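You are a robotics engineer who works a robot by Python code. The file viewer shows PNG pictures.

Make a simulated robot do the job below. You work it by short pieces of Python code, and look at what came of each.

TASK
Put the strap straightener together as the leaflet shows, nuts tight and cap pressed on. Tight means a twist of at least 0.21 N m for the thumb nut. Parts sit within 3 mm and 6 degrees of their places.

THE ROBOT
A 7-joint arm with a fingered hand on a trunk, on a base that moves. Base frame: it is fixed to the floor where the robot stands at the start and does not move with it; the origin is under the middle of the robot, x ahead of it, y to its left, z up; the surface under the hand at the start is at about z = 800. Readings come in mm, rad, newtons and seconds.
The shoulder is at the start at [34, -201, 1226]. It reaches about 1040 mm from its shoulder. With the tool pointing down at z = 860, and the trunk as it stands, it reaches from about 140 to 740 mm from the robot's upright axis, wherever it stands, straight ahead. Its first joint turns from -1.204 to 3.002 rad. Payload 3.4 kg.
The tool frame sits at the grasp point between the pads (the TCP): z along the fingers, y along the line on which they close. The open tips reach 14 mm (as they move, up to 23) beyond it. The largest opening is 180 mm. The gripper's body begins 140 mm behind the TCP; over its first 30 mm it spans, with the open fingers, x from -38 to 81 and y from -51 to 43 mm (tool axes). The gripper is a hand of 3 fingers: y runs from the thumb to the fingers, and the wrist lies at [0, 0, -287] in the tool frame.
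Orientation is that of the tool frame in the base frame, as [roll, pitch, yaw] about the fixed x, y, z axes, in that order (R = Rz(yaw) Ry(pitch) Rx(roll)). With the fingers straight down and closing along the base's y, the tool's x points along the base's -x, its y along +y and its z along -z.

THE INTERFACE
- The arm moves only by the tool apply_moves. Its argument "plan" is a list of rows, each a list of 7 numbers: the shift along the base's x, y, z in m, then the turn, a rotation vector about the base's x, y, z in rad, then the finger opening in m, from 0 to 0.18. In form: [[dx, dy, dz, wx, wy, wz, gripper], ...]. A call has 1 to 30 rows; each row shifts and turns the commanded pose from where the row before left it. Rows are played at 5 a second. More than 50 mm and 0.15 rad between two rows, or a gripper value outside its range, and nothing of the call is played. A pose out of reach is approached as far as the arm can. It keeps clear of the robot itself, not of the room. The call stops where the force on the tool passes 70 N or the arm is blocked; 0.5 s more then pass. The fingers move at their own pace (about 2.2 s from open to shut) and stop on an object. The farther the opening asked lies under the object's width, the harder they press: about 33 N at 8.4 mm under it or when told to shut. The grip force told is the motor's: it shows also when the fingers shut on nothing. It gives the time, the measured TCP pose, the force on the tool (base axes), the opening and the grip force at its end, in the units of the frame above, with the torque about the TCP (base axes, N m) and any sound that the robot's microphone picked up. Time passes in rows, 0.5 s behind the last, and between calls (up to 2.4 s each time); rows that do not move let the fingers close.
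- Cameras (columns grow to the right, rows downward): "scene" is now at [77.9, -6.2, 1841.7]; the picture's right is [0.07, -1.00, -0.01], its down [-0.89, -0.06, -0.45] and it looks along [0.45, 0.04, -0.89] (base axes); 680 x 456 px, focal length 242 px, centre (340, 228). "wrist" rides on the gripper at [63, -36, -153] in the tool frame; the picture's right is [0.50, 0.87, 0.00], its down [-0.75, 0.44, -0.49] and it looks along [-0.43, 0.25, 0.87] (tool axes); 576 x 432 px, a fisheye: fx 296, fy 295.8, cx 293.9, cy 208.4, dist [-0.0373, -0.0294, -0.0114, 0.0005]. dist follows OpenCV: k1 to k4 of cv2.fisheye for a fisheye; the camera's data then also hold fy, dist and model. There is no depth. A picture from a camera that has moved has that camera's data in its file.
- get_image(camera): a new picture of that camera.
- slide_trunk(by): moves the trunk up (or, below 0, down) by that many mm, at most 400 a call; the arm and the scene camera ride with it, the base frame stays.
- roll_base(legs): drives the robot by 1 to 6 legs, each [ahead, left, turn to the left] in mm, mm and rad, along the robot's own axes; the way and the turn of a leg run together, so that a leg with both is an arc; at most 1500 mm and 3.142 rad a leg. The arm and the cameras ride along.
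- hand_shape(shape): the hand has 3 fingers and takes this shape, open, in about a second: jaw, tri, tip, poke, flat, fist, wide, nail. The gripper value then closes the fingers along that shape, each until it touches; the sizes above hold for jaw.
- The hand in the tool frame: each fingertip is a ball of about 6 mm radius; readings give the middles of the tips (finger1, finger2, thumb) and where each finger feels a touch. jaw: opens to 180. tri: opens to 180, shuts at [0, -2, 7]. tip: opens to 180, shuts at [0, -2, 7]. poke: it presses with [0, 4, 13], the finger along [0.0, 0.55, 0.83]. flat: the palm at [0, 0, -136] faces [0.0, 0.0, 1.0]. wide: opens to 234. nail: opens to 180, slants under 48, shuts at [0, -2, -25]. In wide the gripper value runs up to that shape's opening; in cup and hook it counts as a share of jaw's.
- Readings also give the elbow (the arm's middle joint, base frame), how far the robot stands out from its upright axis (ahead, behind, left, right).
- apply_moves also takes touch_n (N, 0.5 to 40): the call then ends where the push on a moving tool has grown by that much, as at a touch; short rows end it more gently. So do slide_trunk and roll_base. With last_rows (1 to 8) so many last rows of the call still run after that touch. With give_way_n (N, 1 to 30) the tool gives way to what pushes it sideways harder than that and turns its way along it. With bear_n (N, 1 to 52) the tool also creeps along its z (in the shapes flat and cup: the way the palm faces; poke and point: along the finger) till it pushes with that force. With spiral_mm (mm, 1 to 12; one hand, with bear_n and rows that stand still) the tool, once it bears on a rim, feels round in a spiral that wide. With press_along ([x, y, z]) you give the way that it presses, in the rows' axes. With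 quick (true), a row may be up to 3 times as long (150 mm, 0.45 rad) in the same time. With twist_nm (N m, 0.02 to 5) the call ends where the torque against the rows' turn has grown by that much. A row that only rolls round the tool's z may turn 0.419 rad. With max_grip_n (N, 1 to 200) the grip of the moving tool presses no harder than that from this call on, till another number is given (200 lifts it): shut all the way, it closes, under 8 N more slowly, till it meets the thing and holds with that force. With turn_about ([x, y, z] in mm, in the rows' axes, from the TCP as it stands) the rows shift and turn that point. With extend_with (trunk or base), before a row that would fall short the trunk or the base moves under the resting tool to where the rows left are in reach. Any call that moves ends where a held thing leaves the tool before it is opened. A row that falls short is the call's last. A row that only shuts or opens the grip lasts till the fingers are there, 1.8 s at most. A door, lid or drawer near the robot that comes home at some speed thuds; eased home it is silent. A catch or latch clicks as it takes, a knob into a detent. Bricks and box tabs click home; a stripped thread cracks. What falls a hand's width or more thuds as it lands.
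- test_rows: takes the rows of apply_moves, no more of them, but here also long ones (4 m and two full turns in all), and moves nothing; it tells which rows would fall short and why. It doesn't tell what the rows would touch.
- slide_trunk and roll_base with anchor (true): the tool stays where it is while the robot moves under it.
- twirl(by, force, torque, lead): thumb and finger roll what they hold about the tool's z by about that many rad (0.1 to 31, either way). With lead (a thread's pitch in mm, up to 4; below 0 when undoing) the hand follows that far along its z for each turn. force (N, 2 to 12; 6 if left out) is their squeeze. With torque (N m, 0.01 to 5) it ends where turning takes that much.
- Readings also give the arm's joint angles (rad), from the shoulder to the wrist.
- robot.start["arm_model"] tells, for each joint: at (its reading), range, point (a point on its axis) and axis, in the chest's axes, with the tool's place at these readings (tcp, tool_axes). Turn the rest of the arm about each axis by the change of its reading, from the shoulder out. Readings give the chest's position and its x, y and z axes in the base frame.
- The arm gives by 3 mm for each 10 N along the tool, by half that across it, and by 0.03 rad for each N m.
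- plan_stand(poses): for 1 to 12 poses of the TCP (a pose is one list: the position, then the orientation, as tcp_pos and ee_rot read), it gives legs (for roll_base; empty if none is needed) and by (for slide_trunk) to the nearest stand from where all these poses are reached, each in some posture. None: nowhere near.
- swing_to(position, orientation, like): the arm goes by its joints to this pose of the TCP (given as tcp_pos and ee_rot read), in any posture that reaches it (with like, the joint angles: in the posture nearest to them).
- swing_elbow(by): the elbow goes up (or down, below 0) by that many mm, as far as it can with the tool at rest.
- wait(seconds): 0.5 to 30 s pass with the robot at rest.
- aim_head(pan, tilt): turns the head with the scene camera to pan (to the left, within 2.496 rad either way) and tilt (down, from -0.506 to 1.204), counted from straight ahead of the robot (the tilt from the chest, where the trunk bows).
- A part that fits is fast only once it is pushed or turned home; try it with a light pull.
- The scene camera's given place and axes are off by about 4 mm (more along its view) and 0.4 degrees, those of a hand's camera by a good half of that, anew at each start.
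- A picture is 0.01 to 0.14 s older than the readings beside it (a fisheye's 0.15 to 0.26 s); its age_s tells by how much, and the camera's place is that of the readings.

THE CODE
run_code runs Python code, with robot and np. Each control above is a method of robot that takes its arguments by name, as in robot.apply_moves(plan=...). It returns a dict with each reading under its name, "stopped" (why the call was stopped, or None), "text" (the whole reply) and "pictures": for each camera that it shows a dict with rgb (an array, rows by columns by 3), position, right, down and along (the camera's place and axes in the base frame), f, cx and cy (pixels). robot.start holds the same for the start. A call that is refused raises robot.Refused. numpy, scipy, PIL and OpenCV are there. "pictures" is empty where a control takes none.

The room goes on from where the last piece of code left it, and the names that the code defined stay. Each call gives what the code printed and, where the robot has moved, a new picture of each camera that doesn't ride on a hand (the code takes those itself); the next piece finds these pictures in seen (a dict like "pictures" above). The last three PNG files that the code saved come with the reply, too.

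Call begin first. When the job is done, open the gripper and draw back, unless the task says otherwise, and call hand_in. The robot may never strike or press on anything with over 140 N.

Request:
begin()

```text
The code runs in /workdir/runs/start0.
time: 0.0
tcp_pos: [354.3, -401.8, 1146.5]
ee_rot: [3.141, -0.002, 3.14]
force: [0.0, -0.9, -0.4]
ft_torque: [0.0, 0.02, -0.02]
finger_gap: 179.9
gripper_force: 0.0
shape: jaw
fingertips: [[83.0, 48.0, 6.3], [-82.8, 47.7, 7.7], [-0.1, -96.7, 7.2]]
joint angles: [0.267, 2.091, -0.031, 1.93, -1.026, 1.58, 1.866]
elbow: [23.6, -537.6, 1417.3]
trunk travel left (down, up): [-333.0, 210.0]
robot x, y, heading: [-1.8, -1.0, -0.008]
stands out: [446.0, 257.0, 239.0, 624.0]
chest position: [15.9, -7.1, 1225.5]
chest axes: [[0.9988, 0.0003, -0.0485], [0.0, 1.0, 0.0057], [0.0485, -0.0057, 0.9988]]
head pan, tilt: [0.068, 1.1]
at 0 s; pictures: scene
```

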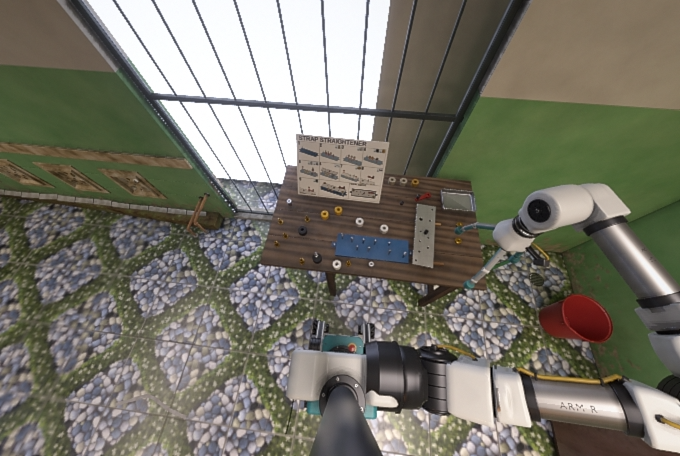

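```python
from PIL import Image
import cv2
print(robot.start.keys())
s=robot.start['pictures']['scene']
print({k:v for k,v in s.items() if k!='rgb'})
im=Image.fromarray(s['rgb']).crop((250,120,500,300)).resize((1500,1080),Image.LANCZOS); im.save('a.png')
w=robot.get_image(camera='wrist')
print(w.keys())
p=w['pictures']['wrist']
print({k:v for k,v in p.items() if k!='rgb'})
Image.fromarray(p['rgb']).resize((1152,864),Image.LANCZOS).save('b.png')
print(robot.start['arm_model'])
```

```text
dict_keys(['stopped', 'text', 'time', 'tcp_pos', 'ee_rot', 'force', 'ft_torque', 'finger_gap', 'gripper_force', 'shape', 'fingertips', 'joint angles', 'elbow', 'trunk travel left (down, up)', 'robot x, y, heading', 'stands out', 'chest position', 'chest axes', 'head pan, tilt', 'pictures', 'arm_model'])
{'position': array([  77.9,   -6.2, 1841.7]), 'right': array([ 0.0679, -0.9977, -0.0058]), 'down': array([-0.89  , -0.0579, -0.4523]), 'along': array([ 0.4509,  0.0358, -0.8919]), 'f': 241.8, 'cx': 340.0, 'cy': 228.0, 'age_s': 0.022}
dict_keys(['stopped', 'text', 'taken', 'pictures'])
{'position': array([ 291.4, -438.7, 1298.7]), 'right': array([-5.009e-01,  8.655e-01, -1.000e-04]), 'down': array([0.7537, 0.4362, 0.4916]), 'along': array([ 0.4255,  0.2461, -0.8708]), 'f': 296.0, 'cx': 293.9, 'cy': 208.4, 'fy': 295.8, 'dist': array([-0.0373, -0.0294, -0.0114,  0.0005]), 'model': 'fisheye', 'age_s': 0.205}
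{'at': [0.26669, 2.0916, -0.03194, 1.93086, -1.02625, 1.57952, 1.86541], 'range': [[-1.15192, 2.96706], [-0.40143, 2.56563], [-2.56563, 2.56563], [0.03491, 2.51327], [-2.86234, 2.86234], [-2.00713, 2.00713], [-3.00197, 3.00197]], 'point': [[18.1, -119.1, 1.2], [18.1, -194.0, 1.6], [2.9, -293.8, 57.6], [-1.5, -527.2, 195.8], [114.1, -520.3, 219.0], [325.6, -386.6, 230.0], [328.3, -387.1, 175.1]], 'axis': [[-0.0003, -1.0, 0.0057], [-0.9643, -0.0012, -0.265], [-0.1321, -0.8646, 0.4847], [-0.1988, 0.5022, 0.8416], [0.9554, 0.2908, 0.0522], [-0.2899, 0.9568, -0.0239], [0.0486, -0.0102, -0.9988]], 'slides': [False, False, False, False, False, False, False], 'tcp': [339.6, -389.5, -56.8], 'tool_axes': [[-0.9988, -0.0004, -0.0486], [0.0001, 0.9999, -0.0102], [0.0486, -0.0102, -0.9988]]}
at 0 s; pictures: a.png, b.png
```

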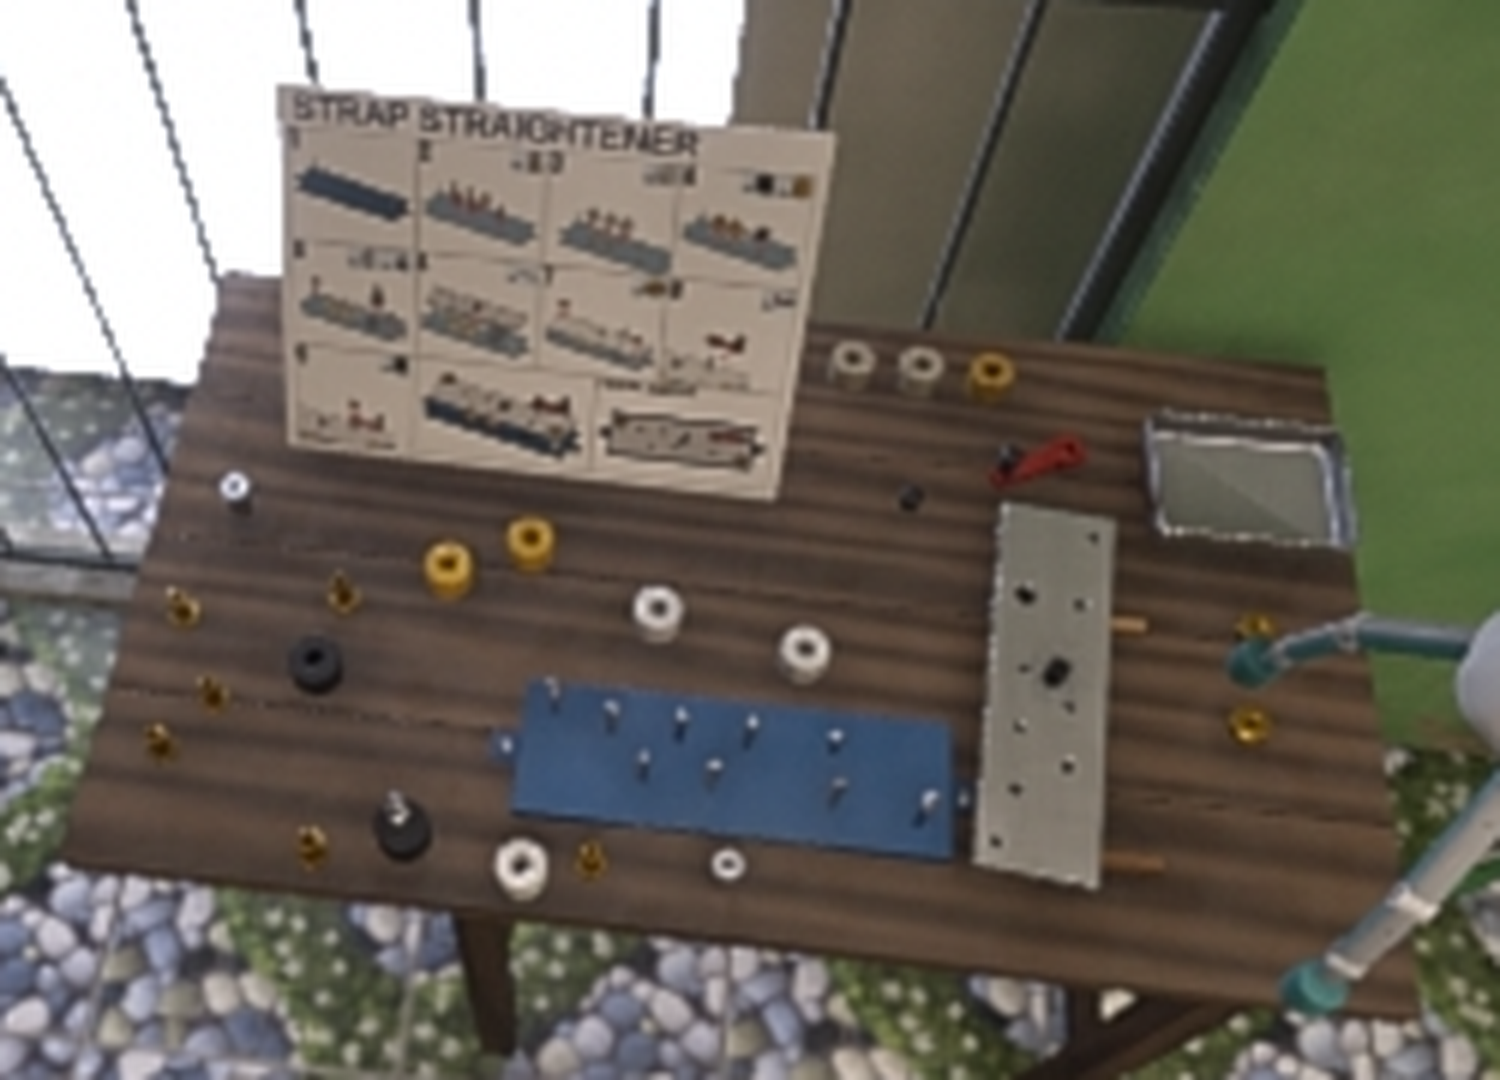

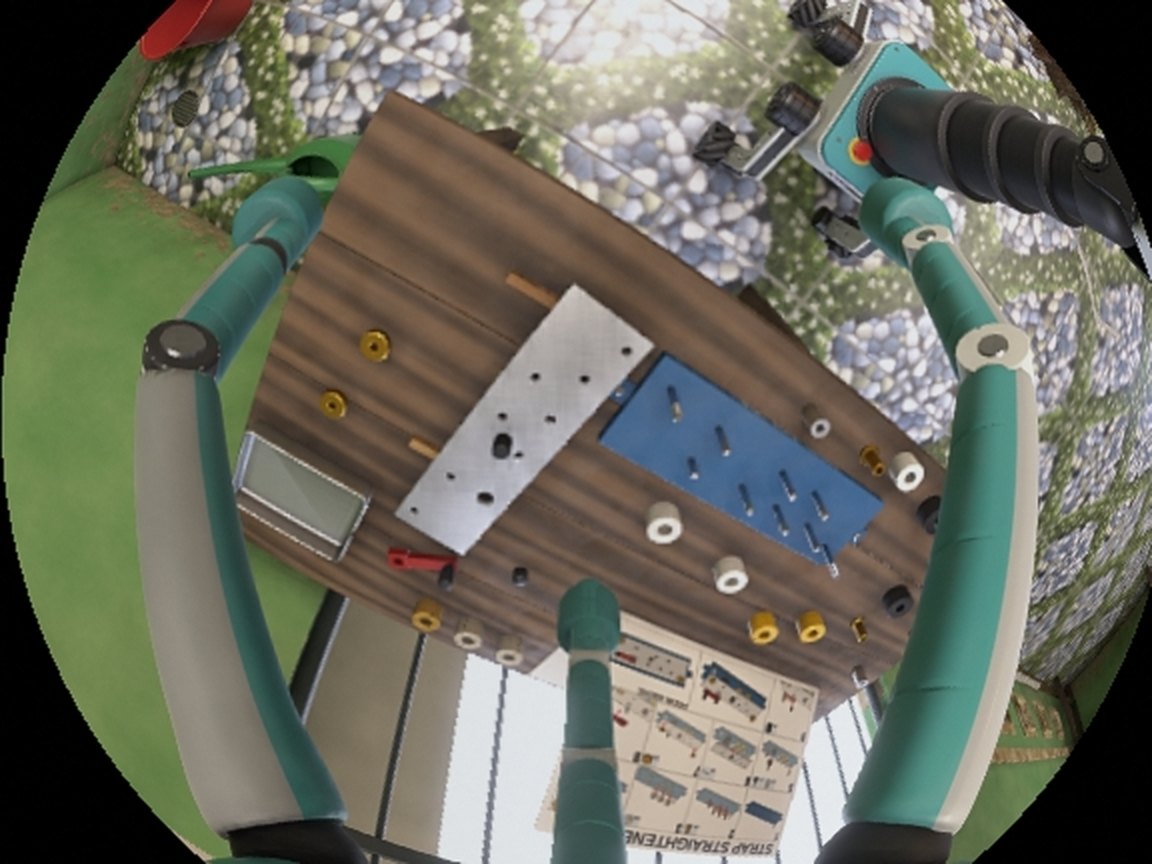

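```python
src = r'''
import numpy as np, cv2, time
from PIL import Image, ImageDraw
from scipy.spatial.transform import Rotation as Rot
np.set_printoptions(precision=3, suppress=True, linewidth=150)
def ray(p,u,v):
    if p.get('model')=='fisheye':
        x=(u-p['cx'])/p['f']; y=(v-p['cy'])/p['fy']
        td=np.hypot(x,y); k=p['dist']; t=td
        for i in range(20):
            f=t*(1+k[0]*t**2+k[1]*t**4+k[2]*t**6+k[3]*t**8)-td
            df=1+3*k[0]*t**2+5*k[1]*t**4+7*k[2]*t**6+9*k[3]*t**8
            t-=f/df
        s=np.sin(t)/max(td,1e-9)
        d=np.array([x*s,y*s,np.cos(t)])
    else:
        d=np.array([(u-p['cx'])/p['f'],(v-p['cy'])/p['f'],1.]); d/=np.linalg.norm(d)
    r=d[0]*np.array(p['right'])+d[1]*np.array(p['down'])+d[2]*np.array(p['along'])
    return r/np.linalg.norm(r)
def onz(p,u,v,z):
    r=ray(p,u,v); c=np.array(p['position']); return c+r*(z-c[2])/r[2]
def proj(p,X):
    X=np.asarray(X,float); d=X-np.array(p['position'])
    x=d@np.array(p['right']); y=d@np.array(p['down']); z=d@np.array(p['along'])
    if p.get('model')=='fisheye':
        r=np.hypot(x,y); t=np.arctan2(r,z); k=p['dist']
        td=t*(1+k[0]*t**2+k[1]*t**4+k[2]*t**6+k[3]*t**8)
        s=td/np.maximum(r,1e-9)
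        return np.stack([p['cx']+p['f']*x*s,p['cy']+p['fy']*y*s],-1)
    return np.stack([p['cx']+p['f']*x/z,p['cy']+p['f']*y/z],-1)
def tri(obs):
    A=np.zeros((3,3));b=np.zeros(3)
    for p,u,v in obs:
        r=ray(p,u,v); M=np.eye(3)-np.outer(r,r); A+=M; b+=M@np.array(p['position'])
    X=np.linalg.solve(A,b)
    return X,[np.round(proj(p,X)-[u,v],2) for p,u,v in obs]
def warp(p,O,ex,ey,w,h,s,interp=cv2.INTER_CUBIC):
    # O centre; ex picture-right, ey picture-down; w,h in mm; s px/mm
    uu,vv=np.meshgrid((np.arange(int(w*s))+.5)/s-w/2,(np.arange(int(h*s))+.5)/s-h/2)
    X=np.array(O,float)+uu[...,None]*np.array(ex,float)+vv[...,None]*np.array(ey,float)
    q=proj(p,X).astype(np.float32)
    return cv2.remap(p['rgb'],q[...,0],q[...,1],interp)
def save(a,n):
    (a if isinstance(a,Image.Image) else Image.fromarray(a)).save(n)
'''
open('h1.py','w').write(src); exec(src)
S0=robot.start['pictures']['scene']; W0=p
for n,(u,v) in dict(lbl=(290,445),lbr=(778,498),ltl=(278,86),ltr=(835,132),t1=(65,860),t2=(225,272),t3=(1325,368),t4=(1420,1010),b1=(530,683),b2=(952,725),b3=(952,858),b4=(512,810)).items():
    print(n,onz(S0,250+u/6-.5,120+v/6-.5,800))
print(tri([(S0,250+278/6-.5,120+86/6-.5),(W0,803/2,860/2)]))
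print(tri([(S0,250+290/6-.5,120+445/6-.5),(W0,820/2,688/2)]))
print(tri([(S0,250+952/6-.5,120+858/6-.5),(W0,666/2,352/2)]))
print(tri([(S0,250+1420/6-.5,120+1010/6-.5),(W0,388/2,92/2)]))
```

```text
lbl [790.412 268.515 800.   ]
lbr [ 762.913 -153.741  800.   ]
ltl [1222.215  344.465  800.   ]
ltr [1193.226 -211.747  800.   ]
t1 [405.431 382.25  800.   ]
t2 [979.413 357.378 800.   ]
t3 [ 931.49  -639.741  800.   ]
t4 [ 358.886 -607.678  800.   ]
b1 [575.358  44.004 800.   ]
b2 [ 560.5   -288.521  800.   ]
b3 [ 450.903 -282.074  800.   ]
b4 [467.326  49.986 800.   ]
(array([ 870.342,  242.894, 1107.394]), [array([-0.93,  2.39]), array([-2.44,  2.5 ])])
(array([776.644, 265.351, 813.199]), [array([-0.18,  0.77]), array([-0.75,  1.01])])
(array([ 438.035, -276.299,  822.021]), [array([0.09, 1.09]), array([-1.07,  2.42])])
(array([ 345.217, -587.828,  838.495]), [array([0.76, 0.83]), array([0.22, 2.29])])
at 0 s; pictures: none, as the robot has not moved
```

```python
src = r'''
CAM=np.array([63,-36,-153.])
ST={}
def upd(r):
    if 'tcp_pos' in r:
        ST['r']=r; ST['p']=np.array(r['tcp_pos'],float); ST['R']=Rot.from_euler('xyz',r['ee_rot'])
    return r
def brief(r,tag=''):
    print(tag,'p',np.round(r['tcp_pos'],1),'rot',np.round(r['ee_rot'],3),'F',r['force'],'T',r['ft_torque'],'gap',r['finger_gap'],'gf',r['gripper_force'],'stop:',r['stopped'])
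def Rdown(yaw_deg=0):
    return Rot.from_euler('z',yaw_deg,degrees=True)*Rot.from_matrix(np.diag([-1.,1,-1]))
def rows_to(p,R,g,step=40,astep=0.12,p0=None,R0=None):
    p0=ST['p'] if p0 is None else p0; R0=ST['R'] if R0 is None else R0
    d=np.array(p,float)-p0; w=(R*R0.inv()).as_rotvec() if R is not None else np.zeros(3)
    n=max(1,int(np.ceil(max(np.linalg.norm(d)/step,np.linalg.norm(w)/astep))))
    return [[*(d/n/1000),*(w/n),g/1000.] for i in range(n)]
def play(rows,**k):
    r=None
    for i in range(0,len(rows),30):
        r=upd(robot.apply_moves(plan=[[float(x) for x in q] for q in rows[i:i+30]],**k))
        if r['stopped']: break
    return r
def goto(p,R=None,g=None,step=40,astep=0.12,**k):
    if g is None: g=ST['g']
    ST['g']=g
    return play(rows_to(p,R,g,step,astep),**k)
def test(p,R,g=None):
    if g is None: g=ST['g']
    rows=rows_to(p,R,g,step=60,astep=0.2)
    return robot.test_rows(plan=[[float(x) for x in q] for q in rows])['text']
PICS={}
def snap(name=None,cam='wrist'):
    p=robot.get_image(camera=cam)['pictures'][cam]
    p['tcp']=ST['p'].copy(); p['R']=ST['R']
    if name: PICS[name]=p
    return p
def big(p,n,s=2):
    a=p['rgb']; Image.fromarray(a).resize((int(a.shape[1]*s),int(a.shape[0]*s)),Image.LANCZOS).save(n)
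'''
open('h2.py','w').write(src); exec(src)
upd(robot.start); ST['g']=180
nL=np.array([-0.955,-0.06,0.295]); nL/=np.linalg.norm(nL)
cL=np.array([815,50,960.])
RL=Rot.from_euler('y',-40,degrees=True)*Rdown(-30)
pc=cL+330*nL
pt=pc-RL.apply(CAM); print(pt, pt+RL.apply([-83,48,14]))
print(test(pt,RL))
```

```text
[654.197  29.903 986.657] [ 736.645   29.972 1037.563]
would fall short: row 7, 8, 9, 10 (row 7: joint 2, 7 at its end (1 is at the shoulder); short by 35.0 mm and 0.052 rad; another posture of the arm reaches the last pose; with extend_with the robot looks for a place from which the rows are in reach)
fingertips at the last pose, as now bent (base frame): [[621.0, 114.0, 952.0], [731.0, 31.0, 1045.0], [621.0, -52.0, 952.0]]
at 0 s; pictures: scene
```

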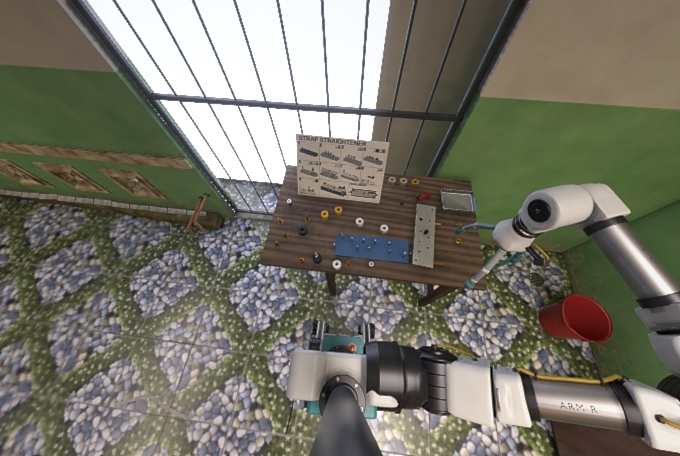

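```python
src = r'''
AM=robot.start['arm_model']
Q0=np.array(AM['at']); PT=np.array(AM['point']); AX=np.array(AM['axis']); AX/=np.linalg.norm(AX,axis=1)[:,None]
RNG=np.array(AM['range'])
def fk(q,r=None,allpts=False):
    r=ST['r'] if r is None else r
    R=np.eye(3); t=np.zeros(3); pts=[]
    for i in range(7):
        pts.append(R@PT[i]+t)
        Ri=Rot.from_rotvec(AX[i]*(q[i]-Q0[i])).as_matrix()
        t=R@(PT[i]-Ri@PT[i])+t; R=R@Ri
    p=R@np.array(AM['tcp'])+t; Rt=R@np.array(AM['tool_axes']).T
    C=np.array(r['chest axes']).T; c=np.array(r['chest position'])
    if allpts: return np.array([C@x+c for x in pts]),C@p+c
    return C@p+c,Rot.from_matrix(C@Rt)
from scipy.optimize import least_squares
def ik(p,R,q0,w=0.5):
    q0=np.clip(np.array(q0,float),RNG[:,0]+.051,RNG[:,1]-.051)
    def f(q):
        a,b=fk(q); return np.r_[a-p,300*(b*R.inv()).as_rotvec(),w*(q-q0)]
    s=least_squares(f,q0,bounds=(RNG[:,0]+.05,RNG[:,1]-.05))
    return s.x,np.linalg.norm(s.fun[:6])
'''
open('h3.py','w').write(src); exec(src)
print(fk(robot.start['joint angles'])[0])
for yaw in (0,30,60,90,150):
  for pit in (-40,-55,-70):
    RL=Rot.from_euler('y',pit,degrees=True)*Rdown(yaw)
    al=RL.apply([-0.43,0.25,0.87])
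    pc=cL-330*al
    pt=pc-RL.apply(CAM)
    print(yaw,pit,al,al@nL,pt,test(pt,RL).split('\n')[0][:150])
```

```text
[ 352.6   -396.127 1150.517]
0 -40 [ 0.889  0.25  -0.39 ] -0.9774097230770658 [ 668.361    3.5   1012.011] would fall short: row 8, 9 (row 8: joint 1, 2 at its end (1 is at the shoulder); short by 15.0 mm and 0.017 rad; another posture of the arm reaches th
0 -55 [ 0.959  0.25  -0.147] -0.9731420350662913 [659.897   3.5   972.286] would fall short: row 7, 8, 9 (row 7: joint 1, 7 at its end (1 is at the shoulder); short by 20.0 mm and 0.052 rad; another posture of the arm reaches
0 -70 [0.965 0.25  0.107] -0.9035771990079583 [662.002   3.5   931.723] would fall short: row 7, 8, 9, 10 (row 7: joint 1, 7 at its end (1 is at the shoulder); short by 47.0 mm and 0.122 rad; another posture of the arm rea
30 -40 [ 0.749  0.432 -0.507] -0.8894515646905543 [ 694.269  -29.72  1033.75 ] would fall short: row 9 (row 9: joint 1, 2 at its end (1 is at the shoulder); short by 51.0 mm and 0.087 rad; another posture of the arm reaches the l
30 -55 [ 0.855  0.432 -0.296] -0.928192439981266 [679.295 -29.72  999.99 ] would fall short: row 9 (row 9: joint 1, 2 at its end (1 is at the shoulder); short by 54.0 mm and 0.105 rad; another posture of the arm reaches the l
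30 -70 [ 0.902  0.432 -0.065] -0.9054405879047378 [673.569 -29.72  963.504] would fall short: row 8, 9 (row 8: joint 1, 2, 7 at its end (1 is at the shoulder); short by 30.0 mm and 0.07 rad; another posture of the arm reaches 
60 -40 [ 0.558  0.497 -0.667] -0.7586878838674468 [ 729.43   -41.579 1063.254] would fall short: row 9 (row 9: joint 1, 2 at its end (1 is at the shoulder); short by 59.0 mm and 0.14 rad; another posture of the arm reaches the la
60 -55 [ 0.712  0.497 -0.5  ] -0.8560496908319525 [ 705.622  -41.579 1037.588] would fall short: row 9 (row 9: joint 1, 2 at its end (1 is at the shoulder); short by 40.0 mm and 0.087 rad; another posture of the arm reaches the l
60 -70 [ 0.817  0.497 -0.299] -0.8971042188059992 [ 689.268  -41.579 1006.636] would fall short: row 8, 9 (row 8: joint 1, 2 at its end (1 is at the shoulder); short by 15.0 mm and 0.035 rad; another posture of the arm reaches th
90 -40 [ 0.368  0.43  -0.827] -0.6201567032836156 [ 764.423  -28.9   1092.616] would fall short: row 9, 10 (row 9: joint 1, 2 at its end (1 is at the shoulder); short by 52.0 mm and 0.157 rad; another posture of the arm reaches t
90 -55 [ 0.569  0.43  -0.704] -0.7760443789926705 [ 731.823  -28.9   1075.007] would fall short: row 8, 9 (row 8: joint 1, 2 at its end (1 is at the shoulder); short by 9.0 mm and 0.017 rad; another posture of the arm reaches the
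90 -70 [ 0.732  0.43  -0.532] -0.880801815079557 [ 704.891  -28.9   1049.561] would fall short: row 9, 10 (row 9: joint 1, 2 at its end (1 is at the shoulder); short by 37.0 mm and 0.122 rad; another posture of the arm reaches t
150 -40 [ 0.178 -0.002 -0.986] -0.4604043187057094 [ 798.956   50.82  1121.593] would fall short: row 9, 10, 11, 12, 13, 14 (row 9: joint 1, 2 at its end (1 is at the shoulder); short by 36.0 mm and 0.14 rad; another posture of th
150 -55 [ 0.427 -0.002 -0.906] -0.6745581464067 [ 757.679   50.82  1111.934] would fall short: row 9, 10, 11, 12, 13, 14 (row 9: joint 1, 2 at its end (1 is at the shoulder); short by 40.0 mm and 0.157 rad; another posture of t
150 -70 [ 0.647 -0.002 -0.765] -0.8427358000153754 [ 720.309   50.82  1091.921] would fall short: row 8, 9, 10, 11, 12, 13, 14 (row 8: joint 1, 2 at its end (1 is at the shoulder); short by 22.0 mm and 0.105 rad; another posture o
at 0 s; pictures: scene
```

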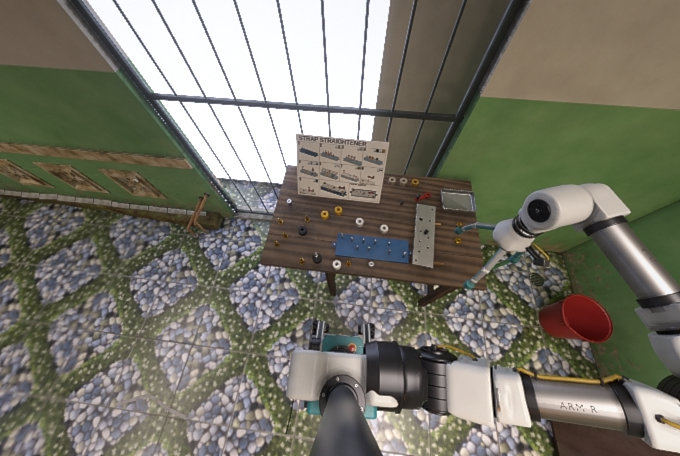

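```python
def margin(q): return np.min(np.minimum(q-RNG[:,0],RNG[:,1]-q))
def sols(p,R,n=25,seed=0):
    rs=np.random.RandomState(seed); out=[]
    mid=RNG.mean(1); half=(RNG[:,1]-RNG[:,0])/2
    for i in range(n):
        q0=mid+half*0.8*rs.uniform(-1,1,7)
        def f(q):
            a,b=fk(q); return np.r_[a-p,300*(b*R.inv()).as_rotvec(),3*((q-mid)/half)**3]
        s=least_squares(f,q0,bounds=(RNG[:,0]+.03,RNG[:,1]-.03),max_nfev=80)
        if np.linalg.norm(s.fun[:6])<2 and not any(np.abs(s.x-o).max()<0.3 for o in out): out.append(s.x)
    return out
RL=Rot.from_euler('y',-40,degrees=True)*Rdown(-30)
for p_,R_ in (([654,30,987],RL),([520,-120,830],Rdown(0)),([520,250,830],Rdown(0)),([880,-300,830],Rdown(0))):
    print(p_)
    for q in sols(np.array(p_,float),R_,12):
        print('  ',q,round(margin(q),2),fk(q,allpts=True)[0][3])
```

```text
[654, 30, 987]
   [ 1.061  0.253 -0.819  1.8   -2.728  1.82   2.972] 0.03 [ 366.959 -274.6   1043.772]
   [ 0.602 -0.319 -0.216  1.949  2.787  1.854  2.171] 0.08 [252.221 -74.057 932.915]
   [ 1.628  0.421 -1.748  2.019  0.802 -1.469  0.651] 0.49 [ 398.21  -329.56  1223.126]
   [ 1.978  0.308 -1.963  1.696 -1.989  1.148 -2.644] 0.36 [ 389.985 -289.431 1346.084]
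   [ 1.091  0.286 -1.175  1.964  0.442 -1.813  0.219] 0.19 [ 366.679 -281.392 1046.16 ]
[520, -120, 830]
   [ 1.503  0.699 -1.688  1.639 -1.673  1.387  2.525] 0.48 [ 346.595 -424.379 1185.376]
   [ 1.486  0.731 -1.713  2.029  1.379 -1.409 -0.25 ] 0.48 [ 338.511 -434.347 1180.208]
[520, 250, 830]
   [ 1.472 -0.234 -1.669  0.871 -1.639  1.431  2.687] 0.17 [ 396.687  -80.923 1168.808]
   [ 1.466 -0.195 -1.689  1.299  1.45  -1.446 -0.061] 0.21 [ 400.57   -95.32  1165.186]
[880, -300, 830]
at 0 s; pictures: none, as the robot has not moved
```

```python
r=upd(robot.swing_elbow(by=-170)); print(r['text'])
for yaw in (-30,0,30):
  for pit in (-40,-55):
    RL=Rot.from_euler('y',pit,degrees=True)*Rdown(yaw)
    al=RL.apply([-0.43,0.25,0.87])
    pc=cL-330*al
    pt=pc-RL.apply(CAM)
    print(yaw,pit,al,al@nL,pt,test(pt,RL).split('\n')[0][:150])
```

```text
time: 2.1
tcp_pos: [354.3, -401.8, 1146.7]
ee_rot: [3.141, -0.002, 3.14]
force: [0.2, 1.0, -0.2]
ft_torque: [0.01, -0.02, 0.01]
finger_gap: 179.9
gripper_force: 0.0
shape: jaw
fingertips: [[83.0, 48.0, 6.3], [-82.8, 47.7, 7.7], [-0.1, -96.7, 7.2]]
joint angles: [-0.436, 1.707, 0.984, 1.908, -1.274, 1.991, 2.065]
elbow: [87.6, -580.2, 1285.0]
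out of reach, approached as far as the arm can: row 1
trunk travel left (down, up): [-333.0, 210.0]
robot x, y, heading: [-1.8, -1.0, -0.008]
stands out: [446.0, 257.0, 239.0, 658.0]
chest position: [15.6, -8.1, 1224.0]
chest axes: [[0.9988, 0.0003, -0.05], [0.0, 1.0, 0.006], [0.05, -0.006, 0.9987]]
head pan, tilt: [0.068, 1.1]
-30 -40 [ 0.94   0.002 -0.347] -0.9989940415195868 [ 658.648   49.18  1003.86 ] would fall short: row 7, 8, 9, 10 (row 7: joint 2, 7 at its end (1 is at the shoulder); short by 37.0 mm and 0.052 rad; another posture of the arm rea
-30 -55 [ 0.998  0.002 -0.092] -0.9788542683838904 [652.624  49.18  961.899] would fall short: row 6, 7, 8, 9, 10 (row 6: joint 1, 7 at its end (1 is at the shoulder); short by 37.0 mm and 0.07 rad; another posture of the arm r
0 -40 [ 0.889  0.25  -0.39 ] -0.9774097230770658 [ 668.361    3.5   1012.011] would fall short: row 8, 9 (row 8: joint 1, 2 at its end (1 is at the shoulder); short by 15.0 mm and 0.017 rad; another posture of the arm reaches th
0 -55 [ 0.959  0.25  -0.147] -0.9731420350662913 [659.897   3.5   972.286] would fall short: row 7, 8, 9 (row 7: joint 1, 7 at its end (1 is at the shoulder); short by 20.0 mm and 0.052 rad; another posture of the arm reaches
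30 -40 [ 0.749  0.432 -0.507] -0.8894515646905543 [ 694.269  -29.72  1033.75 ] would fall short: row 9 (row 9: joint 1, 2 at its end (1 is at the shoulder); short by 51.0 mm and 0.087 rad; another posture of the arm reaches the l
30 -55 [ 0.855  0.432 -0.296] -0.928192439981266 [679.295 -29.72  999.99 ] would fall short: row 9 (row 9: joint 1, 2 at its end (1 is at the shoulder); short by 54.0 mm and 0.105 rad; another posture of the arm reaches the l
at 2 s; pictures: scene
```

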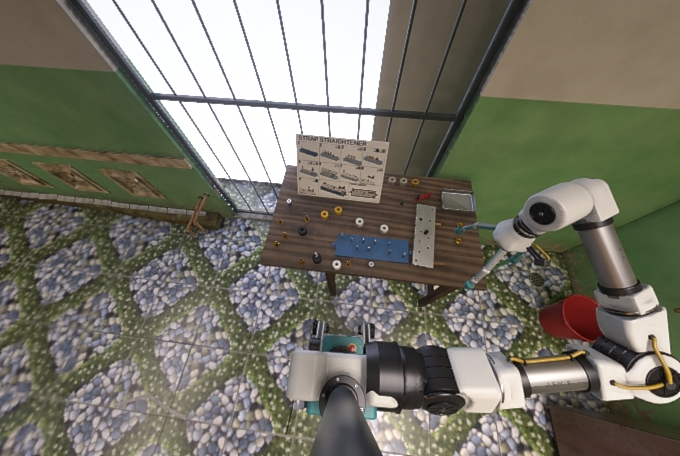

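```python
pT=np.array([450,-300,1060.]); RT=Rdown(20)
q,e=ik(pT,RT,[1.9,0.9,-1.7,1.9,-1.6,1.6,2.0]); print(q,e,fk(q,allpts=True)[0][3])
qa=np.array(ST['r']['joint angles'])
for t in np.linspace(0,1,7):
    P,tp=fk(qa+(q-qa)*t,allpts=True); print(round(t,2),P[3],P[5],tp)
```

```text
[ 1.953  1.181 -1.658  1.85  -1.387  1.749  1.901] 0.00035404499454280496 [ 200.619 -546.009 1278.441]
0.0 [  86.22  -579.752 1284.782] [ 351.549 -395.903 1437.454] [ 351.345 -396.703 1150.308]
0.17 [  64.238 -585.678 1256.197] [ 348.18  -432.697 1409.366] [ 349.789 -411.364 1123.017]
0.33 [  67.801 -586.766 1222.114] [ 358.846 -447.512 1374.975] [ 361.025 -400.789 1091.662]
0.5 [  95.322 -582.503 1198.396] [ 383.735 -433.327 1346.754] [ 383.241 -369.364 1066.821]
0.67 [ 136.892 -573.344 1197.66 ] [ 413.858 -393.945 1333.797] [ 408.853 -330.094 1053.882]
0.83 [ 177.32  -560.591 1225.389] [ 437.804 -343.039 1335.979] [ 431.598 -301.081 1051.981]
1.0 [ 200.619 -546.009 1278.441] [ 449.97  -300.042 1347.147] [ 450. -300. 1060.]
at 2 s; pictures: none, as the robot has not moved
```

```python
r=upd(robot.swing_to(position=list(pT),orientation=list(RT.as_euler('xyz')),like=[float(x) for x in q])); print(r['text'])
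for yaw in (-30,0,30):
  for pit in (-40,-55):
    RL=Rot.from_euler('y',pit,degrees=True)*Rdown(yaw)
    al=RL.apply([-0.43,0.25,0.87])
    pc=cL-330*al
    pt=pc-RL.apply(CAM)
    print(yaw,pit,al,al@nL,pt,test(pt,RL).split('\n')[0][:150])
big(snap('o1'),'a.png')
```

```text
time: 8.7
tcp_pos: [450.0, -299.4, 1059.6]
ee_rot: [3.141, -0.002, -2.794]
force: [-0.8, 0.3, -0.6]
ft_torque: [0.0, -0.01, 0.0]
finger_gap: 179.9
gripper_force: 0.1
shape: jaw
fingertips: [[83.0, 48.0, 6.3], [-82.8, 47.7, 7.7], [-0.1, -96.7, 7.2]]
joint angles: [-0.595, 2.059, 0.815, 1.866, -1.187, 1.55, 1.847]
elbow: [178.2, -529.1, 1346.9]
trunk travel left (down, up): [-333.0, 210.0]
robot x, y, heading: [-1.8, -1.0, -0.008]
stands out: [536.0, 256.0, 239.0, 621.0]
chest position: [22.3, -6.4, 1203.0]
chest axes: [[0.9978, 0.0004, -0.0669], [0.0, 1.0, 0.0052], [0.0669, -0.0052, 0.9977]]
head pan, tilt: [0.068, 1.1]
-30 -40 [ 0.94   0.002 -0.347] -0.9989940415195868 [ 658.648   49.18  1003.86 ] would fall short: row 5, 6, 7 (row 5: joint 2, 7 at its end (1 is at the shoulder); short by 16.0 mm and 0.052 rad; another posture of the arm reaches
-30 -55 [ 0.998  0.002 -0.092] -0.9788542683838904 [652.624  49.18  961.899] would fall short: row 5, 6, 7 (row 5: joint 1, 7 at its end (1 is at the shoulder); short by 52.0 mm and 0.157 rad; another posture of the arm reaches
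0 -40 [ 0.889  0.25  -0.39 ] -0.9774097230770658 [ 668.361    3.5   1012.011] would fall short: row 6, 7 (row 6: joint 1, 2 at its end (1 is at the shoulder); short by 8.0 mm and 0.017 rad; another posture of the arm reaches the
0 -55 [ 0.959  0.25  -0.147] -0.9731420350662913 [659.897   3.5   972.286] would fall short: row 6, 7 (row 6: joint 1, 7 at its end (1 is at the shoulder); short by 27.0 mm and 0.07 rad; another posture of the arm reaches the
30 -40 [ 0.749  0.432 -0.507] -0.8894515646905543 [ 694.269  -29.72  1033.75 ] would fall short: row 7 (row 7: joint 1, 2 at its end (1 is at the shoulder); short by 41.0 mm and 0.087 rad; another posture of the arm reaches the l
30 -55 [ 0.855  0.432 -0.296] -0.928192439981266 [679.295 -29.72  999.99 ] would fall short: row 6 (row 6: joint 1, 2 at its end (1 is at the shoulder); short by 36.0 mm and 0.105 rad; another posture of the arm reaches the l
at 9 s; pictures: scene, a.png
```

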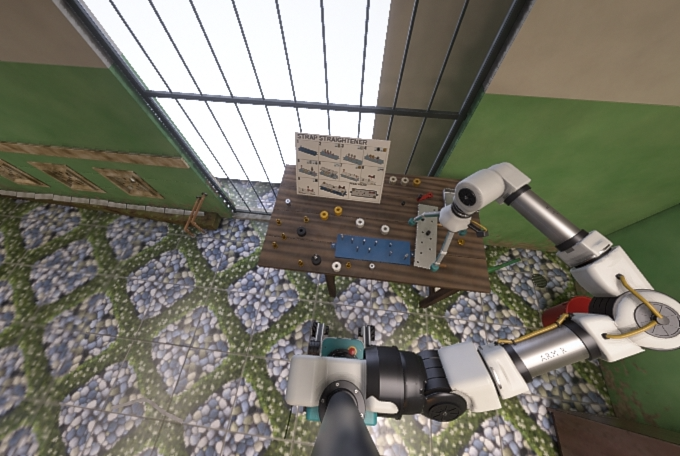

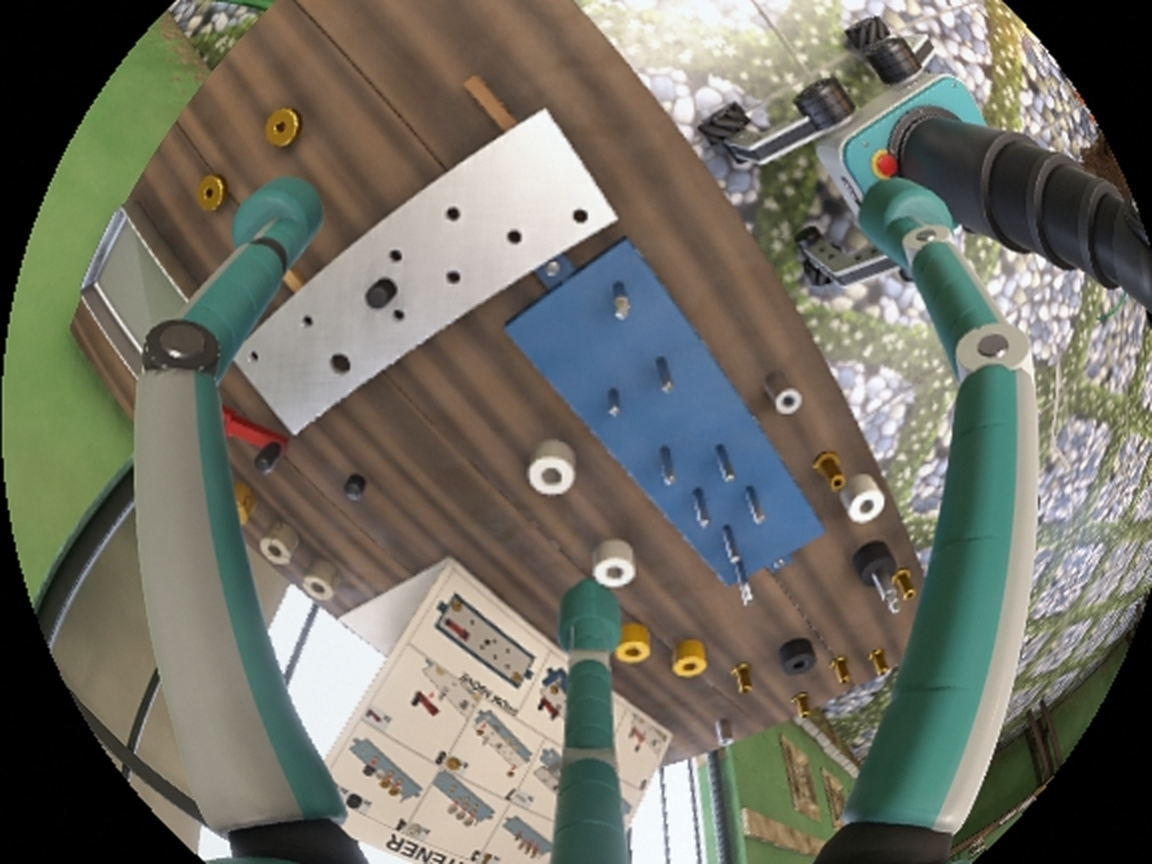

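```python
for p_ in ([520,-120,900],[520,50,900],[520,250,900],[700,250,900],[700,-120,900],[780,-300,900],[450,100,1000]):
    for yaw in (20,110):
        print(p_,yaw,test(p_,Rdown(yaw)).split('\n')[0][:170])
RL=Rot.from_euler('y',-40,degrees=True)*Rdown(-30)
print(robot.plan_stand(poses=[[660,-50,1000,*RL.as_euler('xyz')],[660,150,1000,*RL.as_euler('xyz')]])['text'])
```

```text
[520, -120, 900] 20 every row is in reach
[520, -120, 900] 110 every row is in reach
[520, 50, 900] 20 would fall short: row 5, 6, 7 (row 5: joint 1, 2 at its end (1 is at the shoulder); short by 14.0 mm and 0.0 rad; another posture of the arm reaches the last pose; with e
[520, 50, 900] 110 would fall short: row 6, 7, 8 (row 6: joint 1, 2 at its end (1 is at the shoulder); short by 27.0 mm and 0.105 rad; another posture of the arm reaches the last pose; with
[520, 250, 900] 20 would fall short: row 5, 6, 7, 8, 9, 10 (row 5: joint 1, 2 at its end (1 is at the shoulder); short by 27.0 mm and 0.0 rad; another posture of the arm reaches the last po
[520, 250, 900] 110 would fall short: row 5, 6, 7, 8, 9, 10 (row 5: joint 1, 2 at its end (1 is at the shoulder); short by 27.0 mm and 0.07 rad; another posture of the arm reaches the last p
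[700, 250, 900] 20 would fall short: row 5, 6, 7, 8, 9, 10, 11 (row 5: joint 1, 2 at its end (1 is at the shoulder); short by 38.0 mm and 0.0 rad; no clear posture reaches the last pose fro
[700, 250, 900] 110 would fall short: row 5, 6, 7, 8, 9, 10, 11 (row 5: joint 1, 2 at its end (1 is at the shoulder); short by 38.0 mm and 0.087 rad; no clear posture reaches the last pose f
[700, -120, 900] 20 would fall short: row 5, 6 (row 5: joint 1, 2 at its end (1 is at the shoulder); short by 34.0 mm and 0.0 rad; another posture of the arm reaches the last pose; with exte
[700, -120, 900] 110 would fall short: row 7, 8 (row 7: joint 1, 2 at its end (1 is at the shoulder); short by 45.0 mm and 0.209 rad; another posture of the arm reaches the last pose; with ex
[780, -300, 900] 20 would fall short: row 6, 7 (row 6: joint 1, 2 at its end (1 is at the shoulder); short by 33.0 mm and 0.0 rad; another posture of the arm reaches the last pose; with exte
[780, -300, 900] 110 would fall short: row 7, 8 (row 7: joint 1, 2 at its end (1 is at the shoulder); short by 39.0 mm and 0.175 rad; another posture of the arm reaches the last pose; with ex
[450, 100, 1000] 20 would fall short: row 5, 6, 7 (row 5: joint 1, 2 at its end (1 is at the shoulder); short by 26.0 mm and 0.0 rad; another posture of the arm reaches the last pose; with e
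[450, 100, 1000] 110 would fall short: row 6, 7, 8 (row 6: joint 1, 2 at its end (1 is at the shoulder); short by 39.0 mm and 0.157 rad; another posture of the arm reaches the last pose; with
legs: []
by: 0.0
at 9 s; pictures: scene
```

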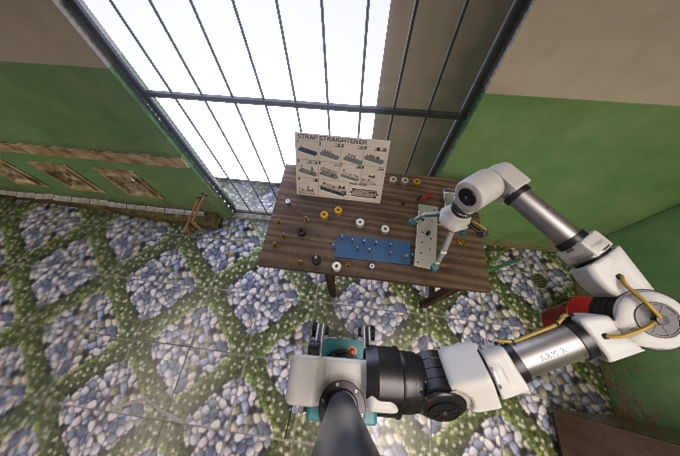

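```python
pT=np.array([460,60,1020.]); RT=Rdown(60)
q,e=ik(pT,RT,[1.9,0.3,-1.7,1.5,-1.5,1.5,2.0]); print(q,e,fk(q,allpts=True)[0][3])
try:
    r=upd(robot.swing_to(position=list(pT),orientation=list(RT.as_euler('xyz')),like=[float(x) for x in q])); print(r['text'])
except robot.Refused as e: print('refused',e)
for yaw in (-30,0,30):
  for pit in (-40,-55):
    RL=Rot.from_euler('y',pit,degrees=True)*Rdown(yaw)
    al=RL.apply([-0.43,0.25,0.87])
    pc=cL-330*al
    pt=pc-RL.apply(CAM)
    print(yaw,pit,al,al@nL,pt,test(pt,RL).split('\n')[0][:150])
big(snap('o2'),'a.png')
```

```text
[ 1.889  0.324 -1.621  1.643 -1.329  1.584  1.838] 0.00023663336473726948 [ 403.963 -292.408 1294.79 ]
time: 14.8
tcp_pos: [456.0, 43.7, 1020.9]
ee_rot: [3.045, 0.249, -2.112]
force: [0.0, -0.8, 0.1]
ft_torque: [-0.04, -0.02, 0.03]
finger_gap: 179.9
gripper_force: 0.0
shape: jaw
fingertips: [[83.0, 48.0, 6.3], [-82.8, 47.7, 7.7], [-0.1, -96.7, 7.2]]
joint angles: [-1.176, 2.585, 1.48, 1.847, -1.26, 1.312, 1.801]
elbow: [372.6, -376.9, 1288.0]
trunk travel left (down, up): [-309.0, 233.0]
robot x, y, heading: [-1.7, -1.0, -0.008]
stands out: [554.0, 256.0, 239.0, 448.0]
chest position: [28.9, -3.3, 1186.0]
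chest axes: [[0.9966, 0.0003, -0.0827], [0.0, 1.0, 0.0032], [0.0827, -0.0032, 0.9966]]
head pan, tilt: [0.068, 1.101]
-30 -40 [ 0.94   0.002 -0.347] -0.9989940415195868 [ 658.648   49.18  1003.86 ] every row is in reach
-30 -55 [ 0.998  0.002 -0.092] -0.9788542683838904 [652.624  49.18  961.899] every row is in reach
0 -40 [ 0.889  0.25  -0.39 ] -0.9774097230770658 [ 668.361    3.5   1012.011] every row is in reach
0 -55 [ 0.959  0.25  -0.147] -0.9731420350662913 [659.897   3.5   972.286] every row is in reach
30 -40 [ 0.749  0.432 -0.507] -0.8894515646905543 [ 694.269  -29.72  1033.75 ] every row is in reach
30 -55 [ 0.855  0.432 -0.296] -0.928192439981266 [679.295 -29.72  999.99 ] every row is in reach
at 15 s; pictures: scene, a.png
```

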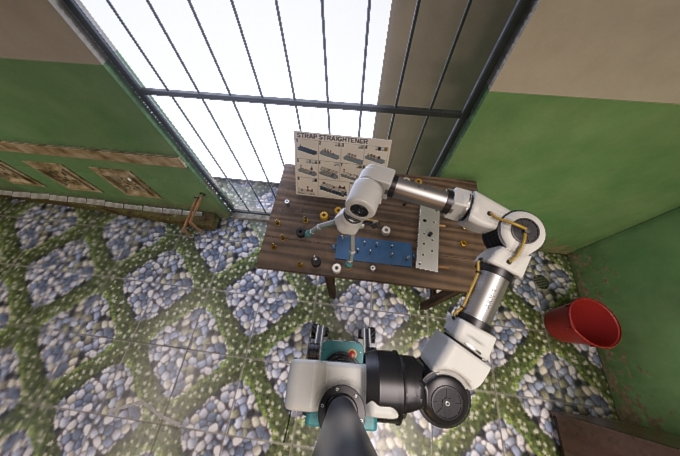

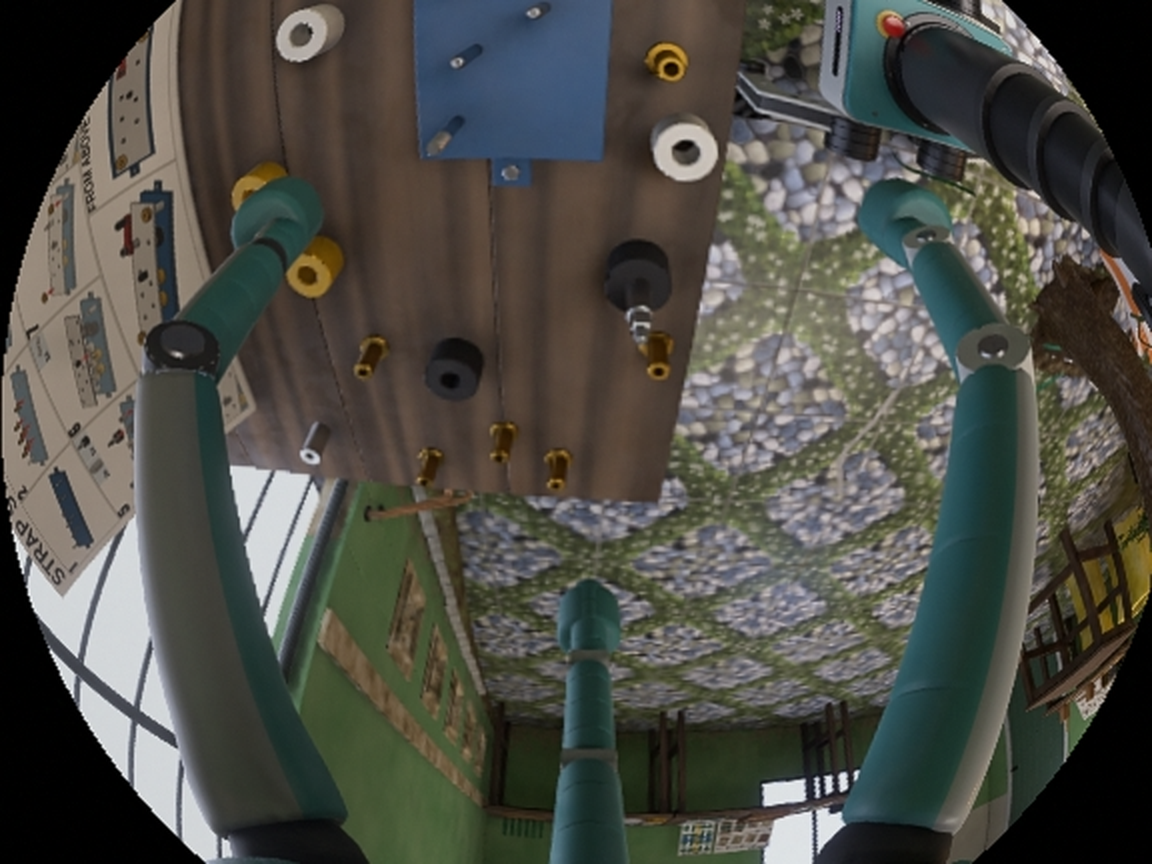

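```python
r=upd(robot.wait(seconds=1)); print(r['text'])
print(fk(r['joint angles'])[0], fk(r['joint angles'])[1].as_euler('xyz'))
print(robot.test_rows(plan=[[0,0,0,0,0,0,0.18]])['text'])
print(robot.test_rows(plan=[[0,0.2,0,0,0,0,0.18]])['text'])
```

```text
time: 15.8
tcp_pos: [456.1, 43.7, 1021.0]
ee_rot: [3.045, 0.249, -2.112]
force: [0.6, 0.0, 0.1]
mean force: [0.02, -0.02, 0.0]
ft_torque: [-0.01, -0.02, -0.01]
finger_gap: 179.9
gripper_force: 0.0
shape: jaw
fingertips: [[83.0, 48.0, 6.3], [-82.8, 47.7, 7.7], [-0.1, -96.7, 7.2]]
joint angles: [-1.176, 2.587, 1.48, 1.845, -1.26, 1.312, 1.801]
elbow: [372.6, -376.9, 1288.0]
trunk travel left (down, up): [-309.0, 233.0]
robot x, y, heading: [-1.8, -1.0, -0.008]
stands out: [554.0, 256.0, 239.0, 448.0]
chest position: [28.9, -3.3, 1186.1]
chest axes: [[0.9966, 0.0003, -0.0828], [0.0, 1.0, 0.0032], [0.0828, -0.0032, 0.9966]]
head pan, tilt: [0.068, 1.1]
[ 455.731   50.876 1022.49 ] [ 3.048  0.243 -2.109]
every row is in reach
fingertips at the last pose, as now bent (base frame): [[377.0, 12.0, 1013.0], [460.0, 156.0, 1013.0], [543.0, 12.0, 1013.0]]
every row is in reach
fingertips at the last pose, as now bent (base frame): [[377.0, 212.0, 1013.0], [460.0, 356.0, 1013.0], [543.0, 212.0, 1013.0]]
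at 16 s; pictures: scene
```

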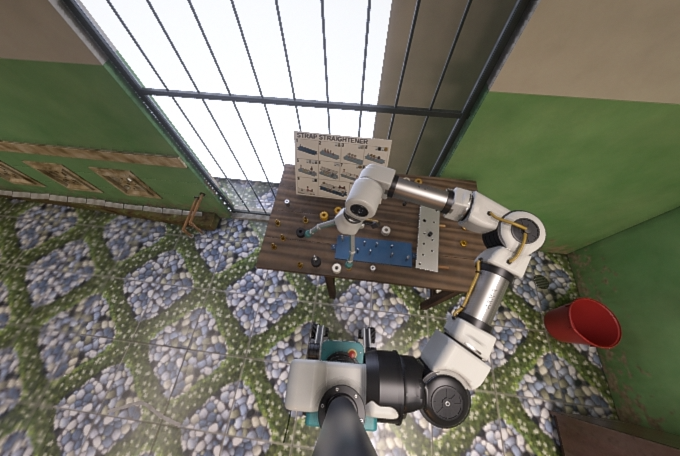

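```python
rows=rows_to([400,-330,1020],Rdown(60),180,step=30,p0=np.array([460,60,1020.]),R0=Rdown(60))
for i in range(0,len(rows),4):
    r=play(rows[i:i+4]); brief(r); print('   ',r['joint angles'],r['elbow'],r['chest position'])
print(robot.test_rows(plan=[[0,0.4,0,0,0,0,0.18]])['text'])
```

```text
p [ 441.8  -53.3 1018.7] rot [ 3.138  0.002 -2.097] F [-0.1, 0.3, -0.4] T [0.01, 0.02, 0.0] gap 179.9 gf 0.2 stop: None
    [-1.175, 2.529, 1.51, 1.866, -1.29, 1.613, 1.777] [360.6, -396.0, 1284.6] [28.2, -5.0, 1185.5]
 p [ 424.1 -165.4 1021.3] rot [ 3.14   0.002 -2.097] F [-0.6, 0.0, 0.2] T [0.02, -0.04, 0.02] gap 179.9 gf 0.1 stop: None
    [-0.841, 2.265, 1.082, 2.007, -1.189, 1.445, 1.531] [264.2, -479.0, 1345.7] [25.3, -4.5, 1192.7]
 p [ 408.7 -276.4 1018.8] rot [ 3.138  0.004 -2.097] F [-0.3, -0.9, 0.1] T [0.03, 0.01, 0.0] gap 179.9 gf 0.2 stop: None
    [-0.768, 1.965, 0.998, 2.042, -1.283, 1.562, 1.311] [178.9, -545.8, 1301.0] [23.0, -6.2, 1200.6]
 p [ 399.4 -332.3 1020.8] rot [ 3.138  0.004 -2.097] F [-0.2, 0.2, -0.6] T [-0.03, 0.03, 0.01] gap 179.9 gf 0.0 stop: None
    [-0.709, 1.826, 0.946, 2.018, -1.34, 1.634, 1.173] [135.8, -568.1, 1281.7] [20.7, -7.9, 1207.5]
would fall short: row 1 (row 1: joint 1, 2 at its end (1 is at the shoulder); short by 101.0 mm and 0.0 rad; another posture of the arm reaches the last pose; with extend_with the robot looks for a place from which the rows are in reach)
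fingertips at the last pose, as now bent (base frame): [[317.0, 22.0, 1013.0], [400.0, 165.0, 1013.0], [483.0, 21.0, 1013.0]]
at 22 s; pictures: scene
```

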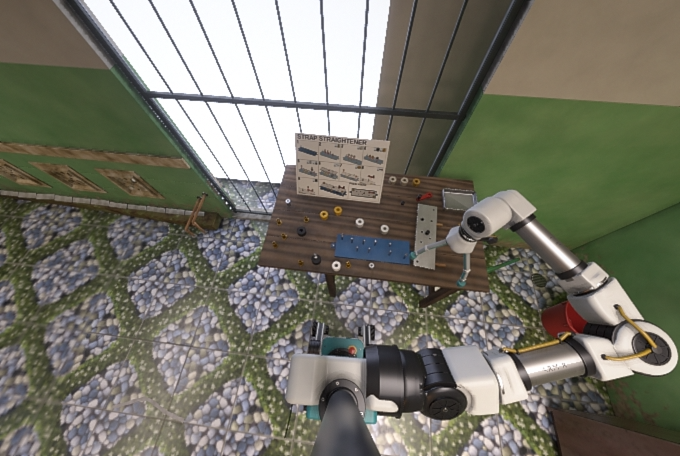

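```python
def ikfix(p,R,q0,fix):
    def f(q):
        a,b=fk(q); return np.r_[a-p,300*(b*R.inv()).as_rotvec(),[300*(q[i]-v) for i,v in fix.items()],0.3*(q-q0)]
    s=least_squares(f,np.clip(q0,RNG[:,0]+.02,RNG[:,1]-.02),bounds=(RNG[:,0]+.01,RNG[:,1]-.01))
    return s.x,np.linalg.norm(s.fun[:6])
qa=np.array(ST['r']['joint angles'])
for p_ in ([400,-330,950],[370,-380,900],[380,-330,850],[420,-420,850]):
    print(p_)
    q=np.array([0,1.8,0,1.9,-1.3,1.6,1.2])
    for j2 in (1.9,1.7,1.57,1.4,1.2):
        q,e=ikfix(np.array(p_,float),Rdown(60),q,{1:j2}); print('  ',q,round(e,1),fk(q,allpts=True)[0][3])
```

```text
[400, -330, 950]
   [-0.507  1.9    0.485  2.048 -1.371  1.352  1.146] 0.0 [ 137.425 -561.274 1308.018]
   [-1.142  1.724  1.254  2.063 -1.499  1.565  1.161] 9.3 [ 125.453 -577.564 1229.056]
   [-1.142  1.642  1.268  2.102 -1.51   1.549  1.123] 28.3 [  96.372 -583.581 1218.32 ]
   [ 1.71   1.394 -1.573  2.048 -1.524  1.626  1.179] 2.1 [ 137.711 -575.125 1214.247]
   [ 0.735  1.2   -0.412  2.046 -1.705  1.959  1.167] 0.0 [ 156.391 -555.852 1106.59 ]
[370, -380, 900]
   [-0.151  1.9   -0.062  2.072 -1.409  1.174  1.017] 0.0 [  96.105 -566.767 1319.525]
   [-0.195  1.7    0.119  2.069 -1.527  1.389  1.042] 0.0 [  83.308 -583.055 1250.009]
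   [-1.142  1.578  1.148  2.075 -1.595  1.513  1.036] 3.4 [  73.686 -586.492 1205.709]
   [ 0.171  1.4   -0.05   2.07  -1.692  1.705  1.029] 0.0 [  78.162 -580.814 1143.438]
   [ 0.16   1.2    0.097  2.075 -1.813  1.917  0.986] 0.0 [  84.237 -561.624 1073.825]
[380, -330, 850]
   [-0.688  1.9    0.406  2.086 -1.536  1.135  1.215] 0.0 [ 153.452 -561.998 1286.224]
   [-1.142  1.717  0.978  2.101 -1.641  1.33   1.192] 7.7 [ 122.273 -578.735 1219.323]
   [-1.142  1.626  0.999  2.135 -1.659  1.329  1.145] 25.7 [  90.218 -584.634 1207.578]
   [ 0.994  1.4   -1.069  2.088 -1.723  1.51   1.19 ] 0.0 [ 122.949 -576.313 1163.512]
   [ 0.359  1.2   -0.282  2.095 -1.865  1.775  1.125] 0.0 [ 111.751 -557.251 1074.308]
[420, -420, 850]
   [-0.513  1.9    0.164  1.851 -1.403  1.086  0.885] 0.0 [ 135.834 -564.418 1297.837]
   [-0.994  1.7    0.822  1.848 -1.574  1.326  0.906] 0.0 [ 113.107 -580.494 1223.368]
   [-1.142  1.612  1.013  1.89  -1.614  1.347  0.883] 16.7 [  85.098 -585.287 1206.013]
   [ 0.526  1.4   -0.527  1.851 -1.733  1.56   0.886] 0.0 [ 100.191 -578.346 1146.296]
   [ 0.253  1.2   -0.086  1.859 -1.893  1.78   0.829] 0.0 [  97.439 -559.492 1073.239]
at 22 s; pictures: none, as the robot has not moved
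```

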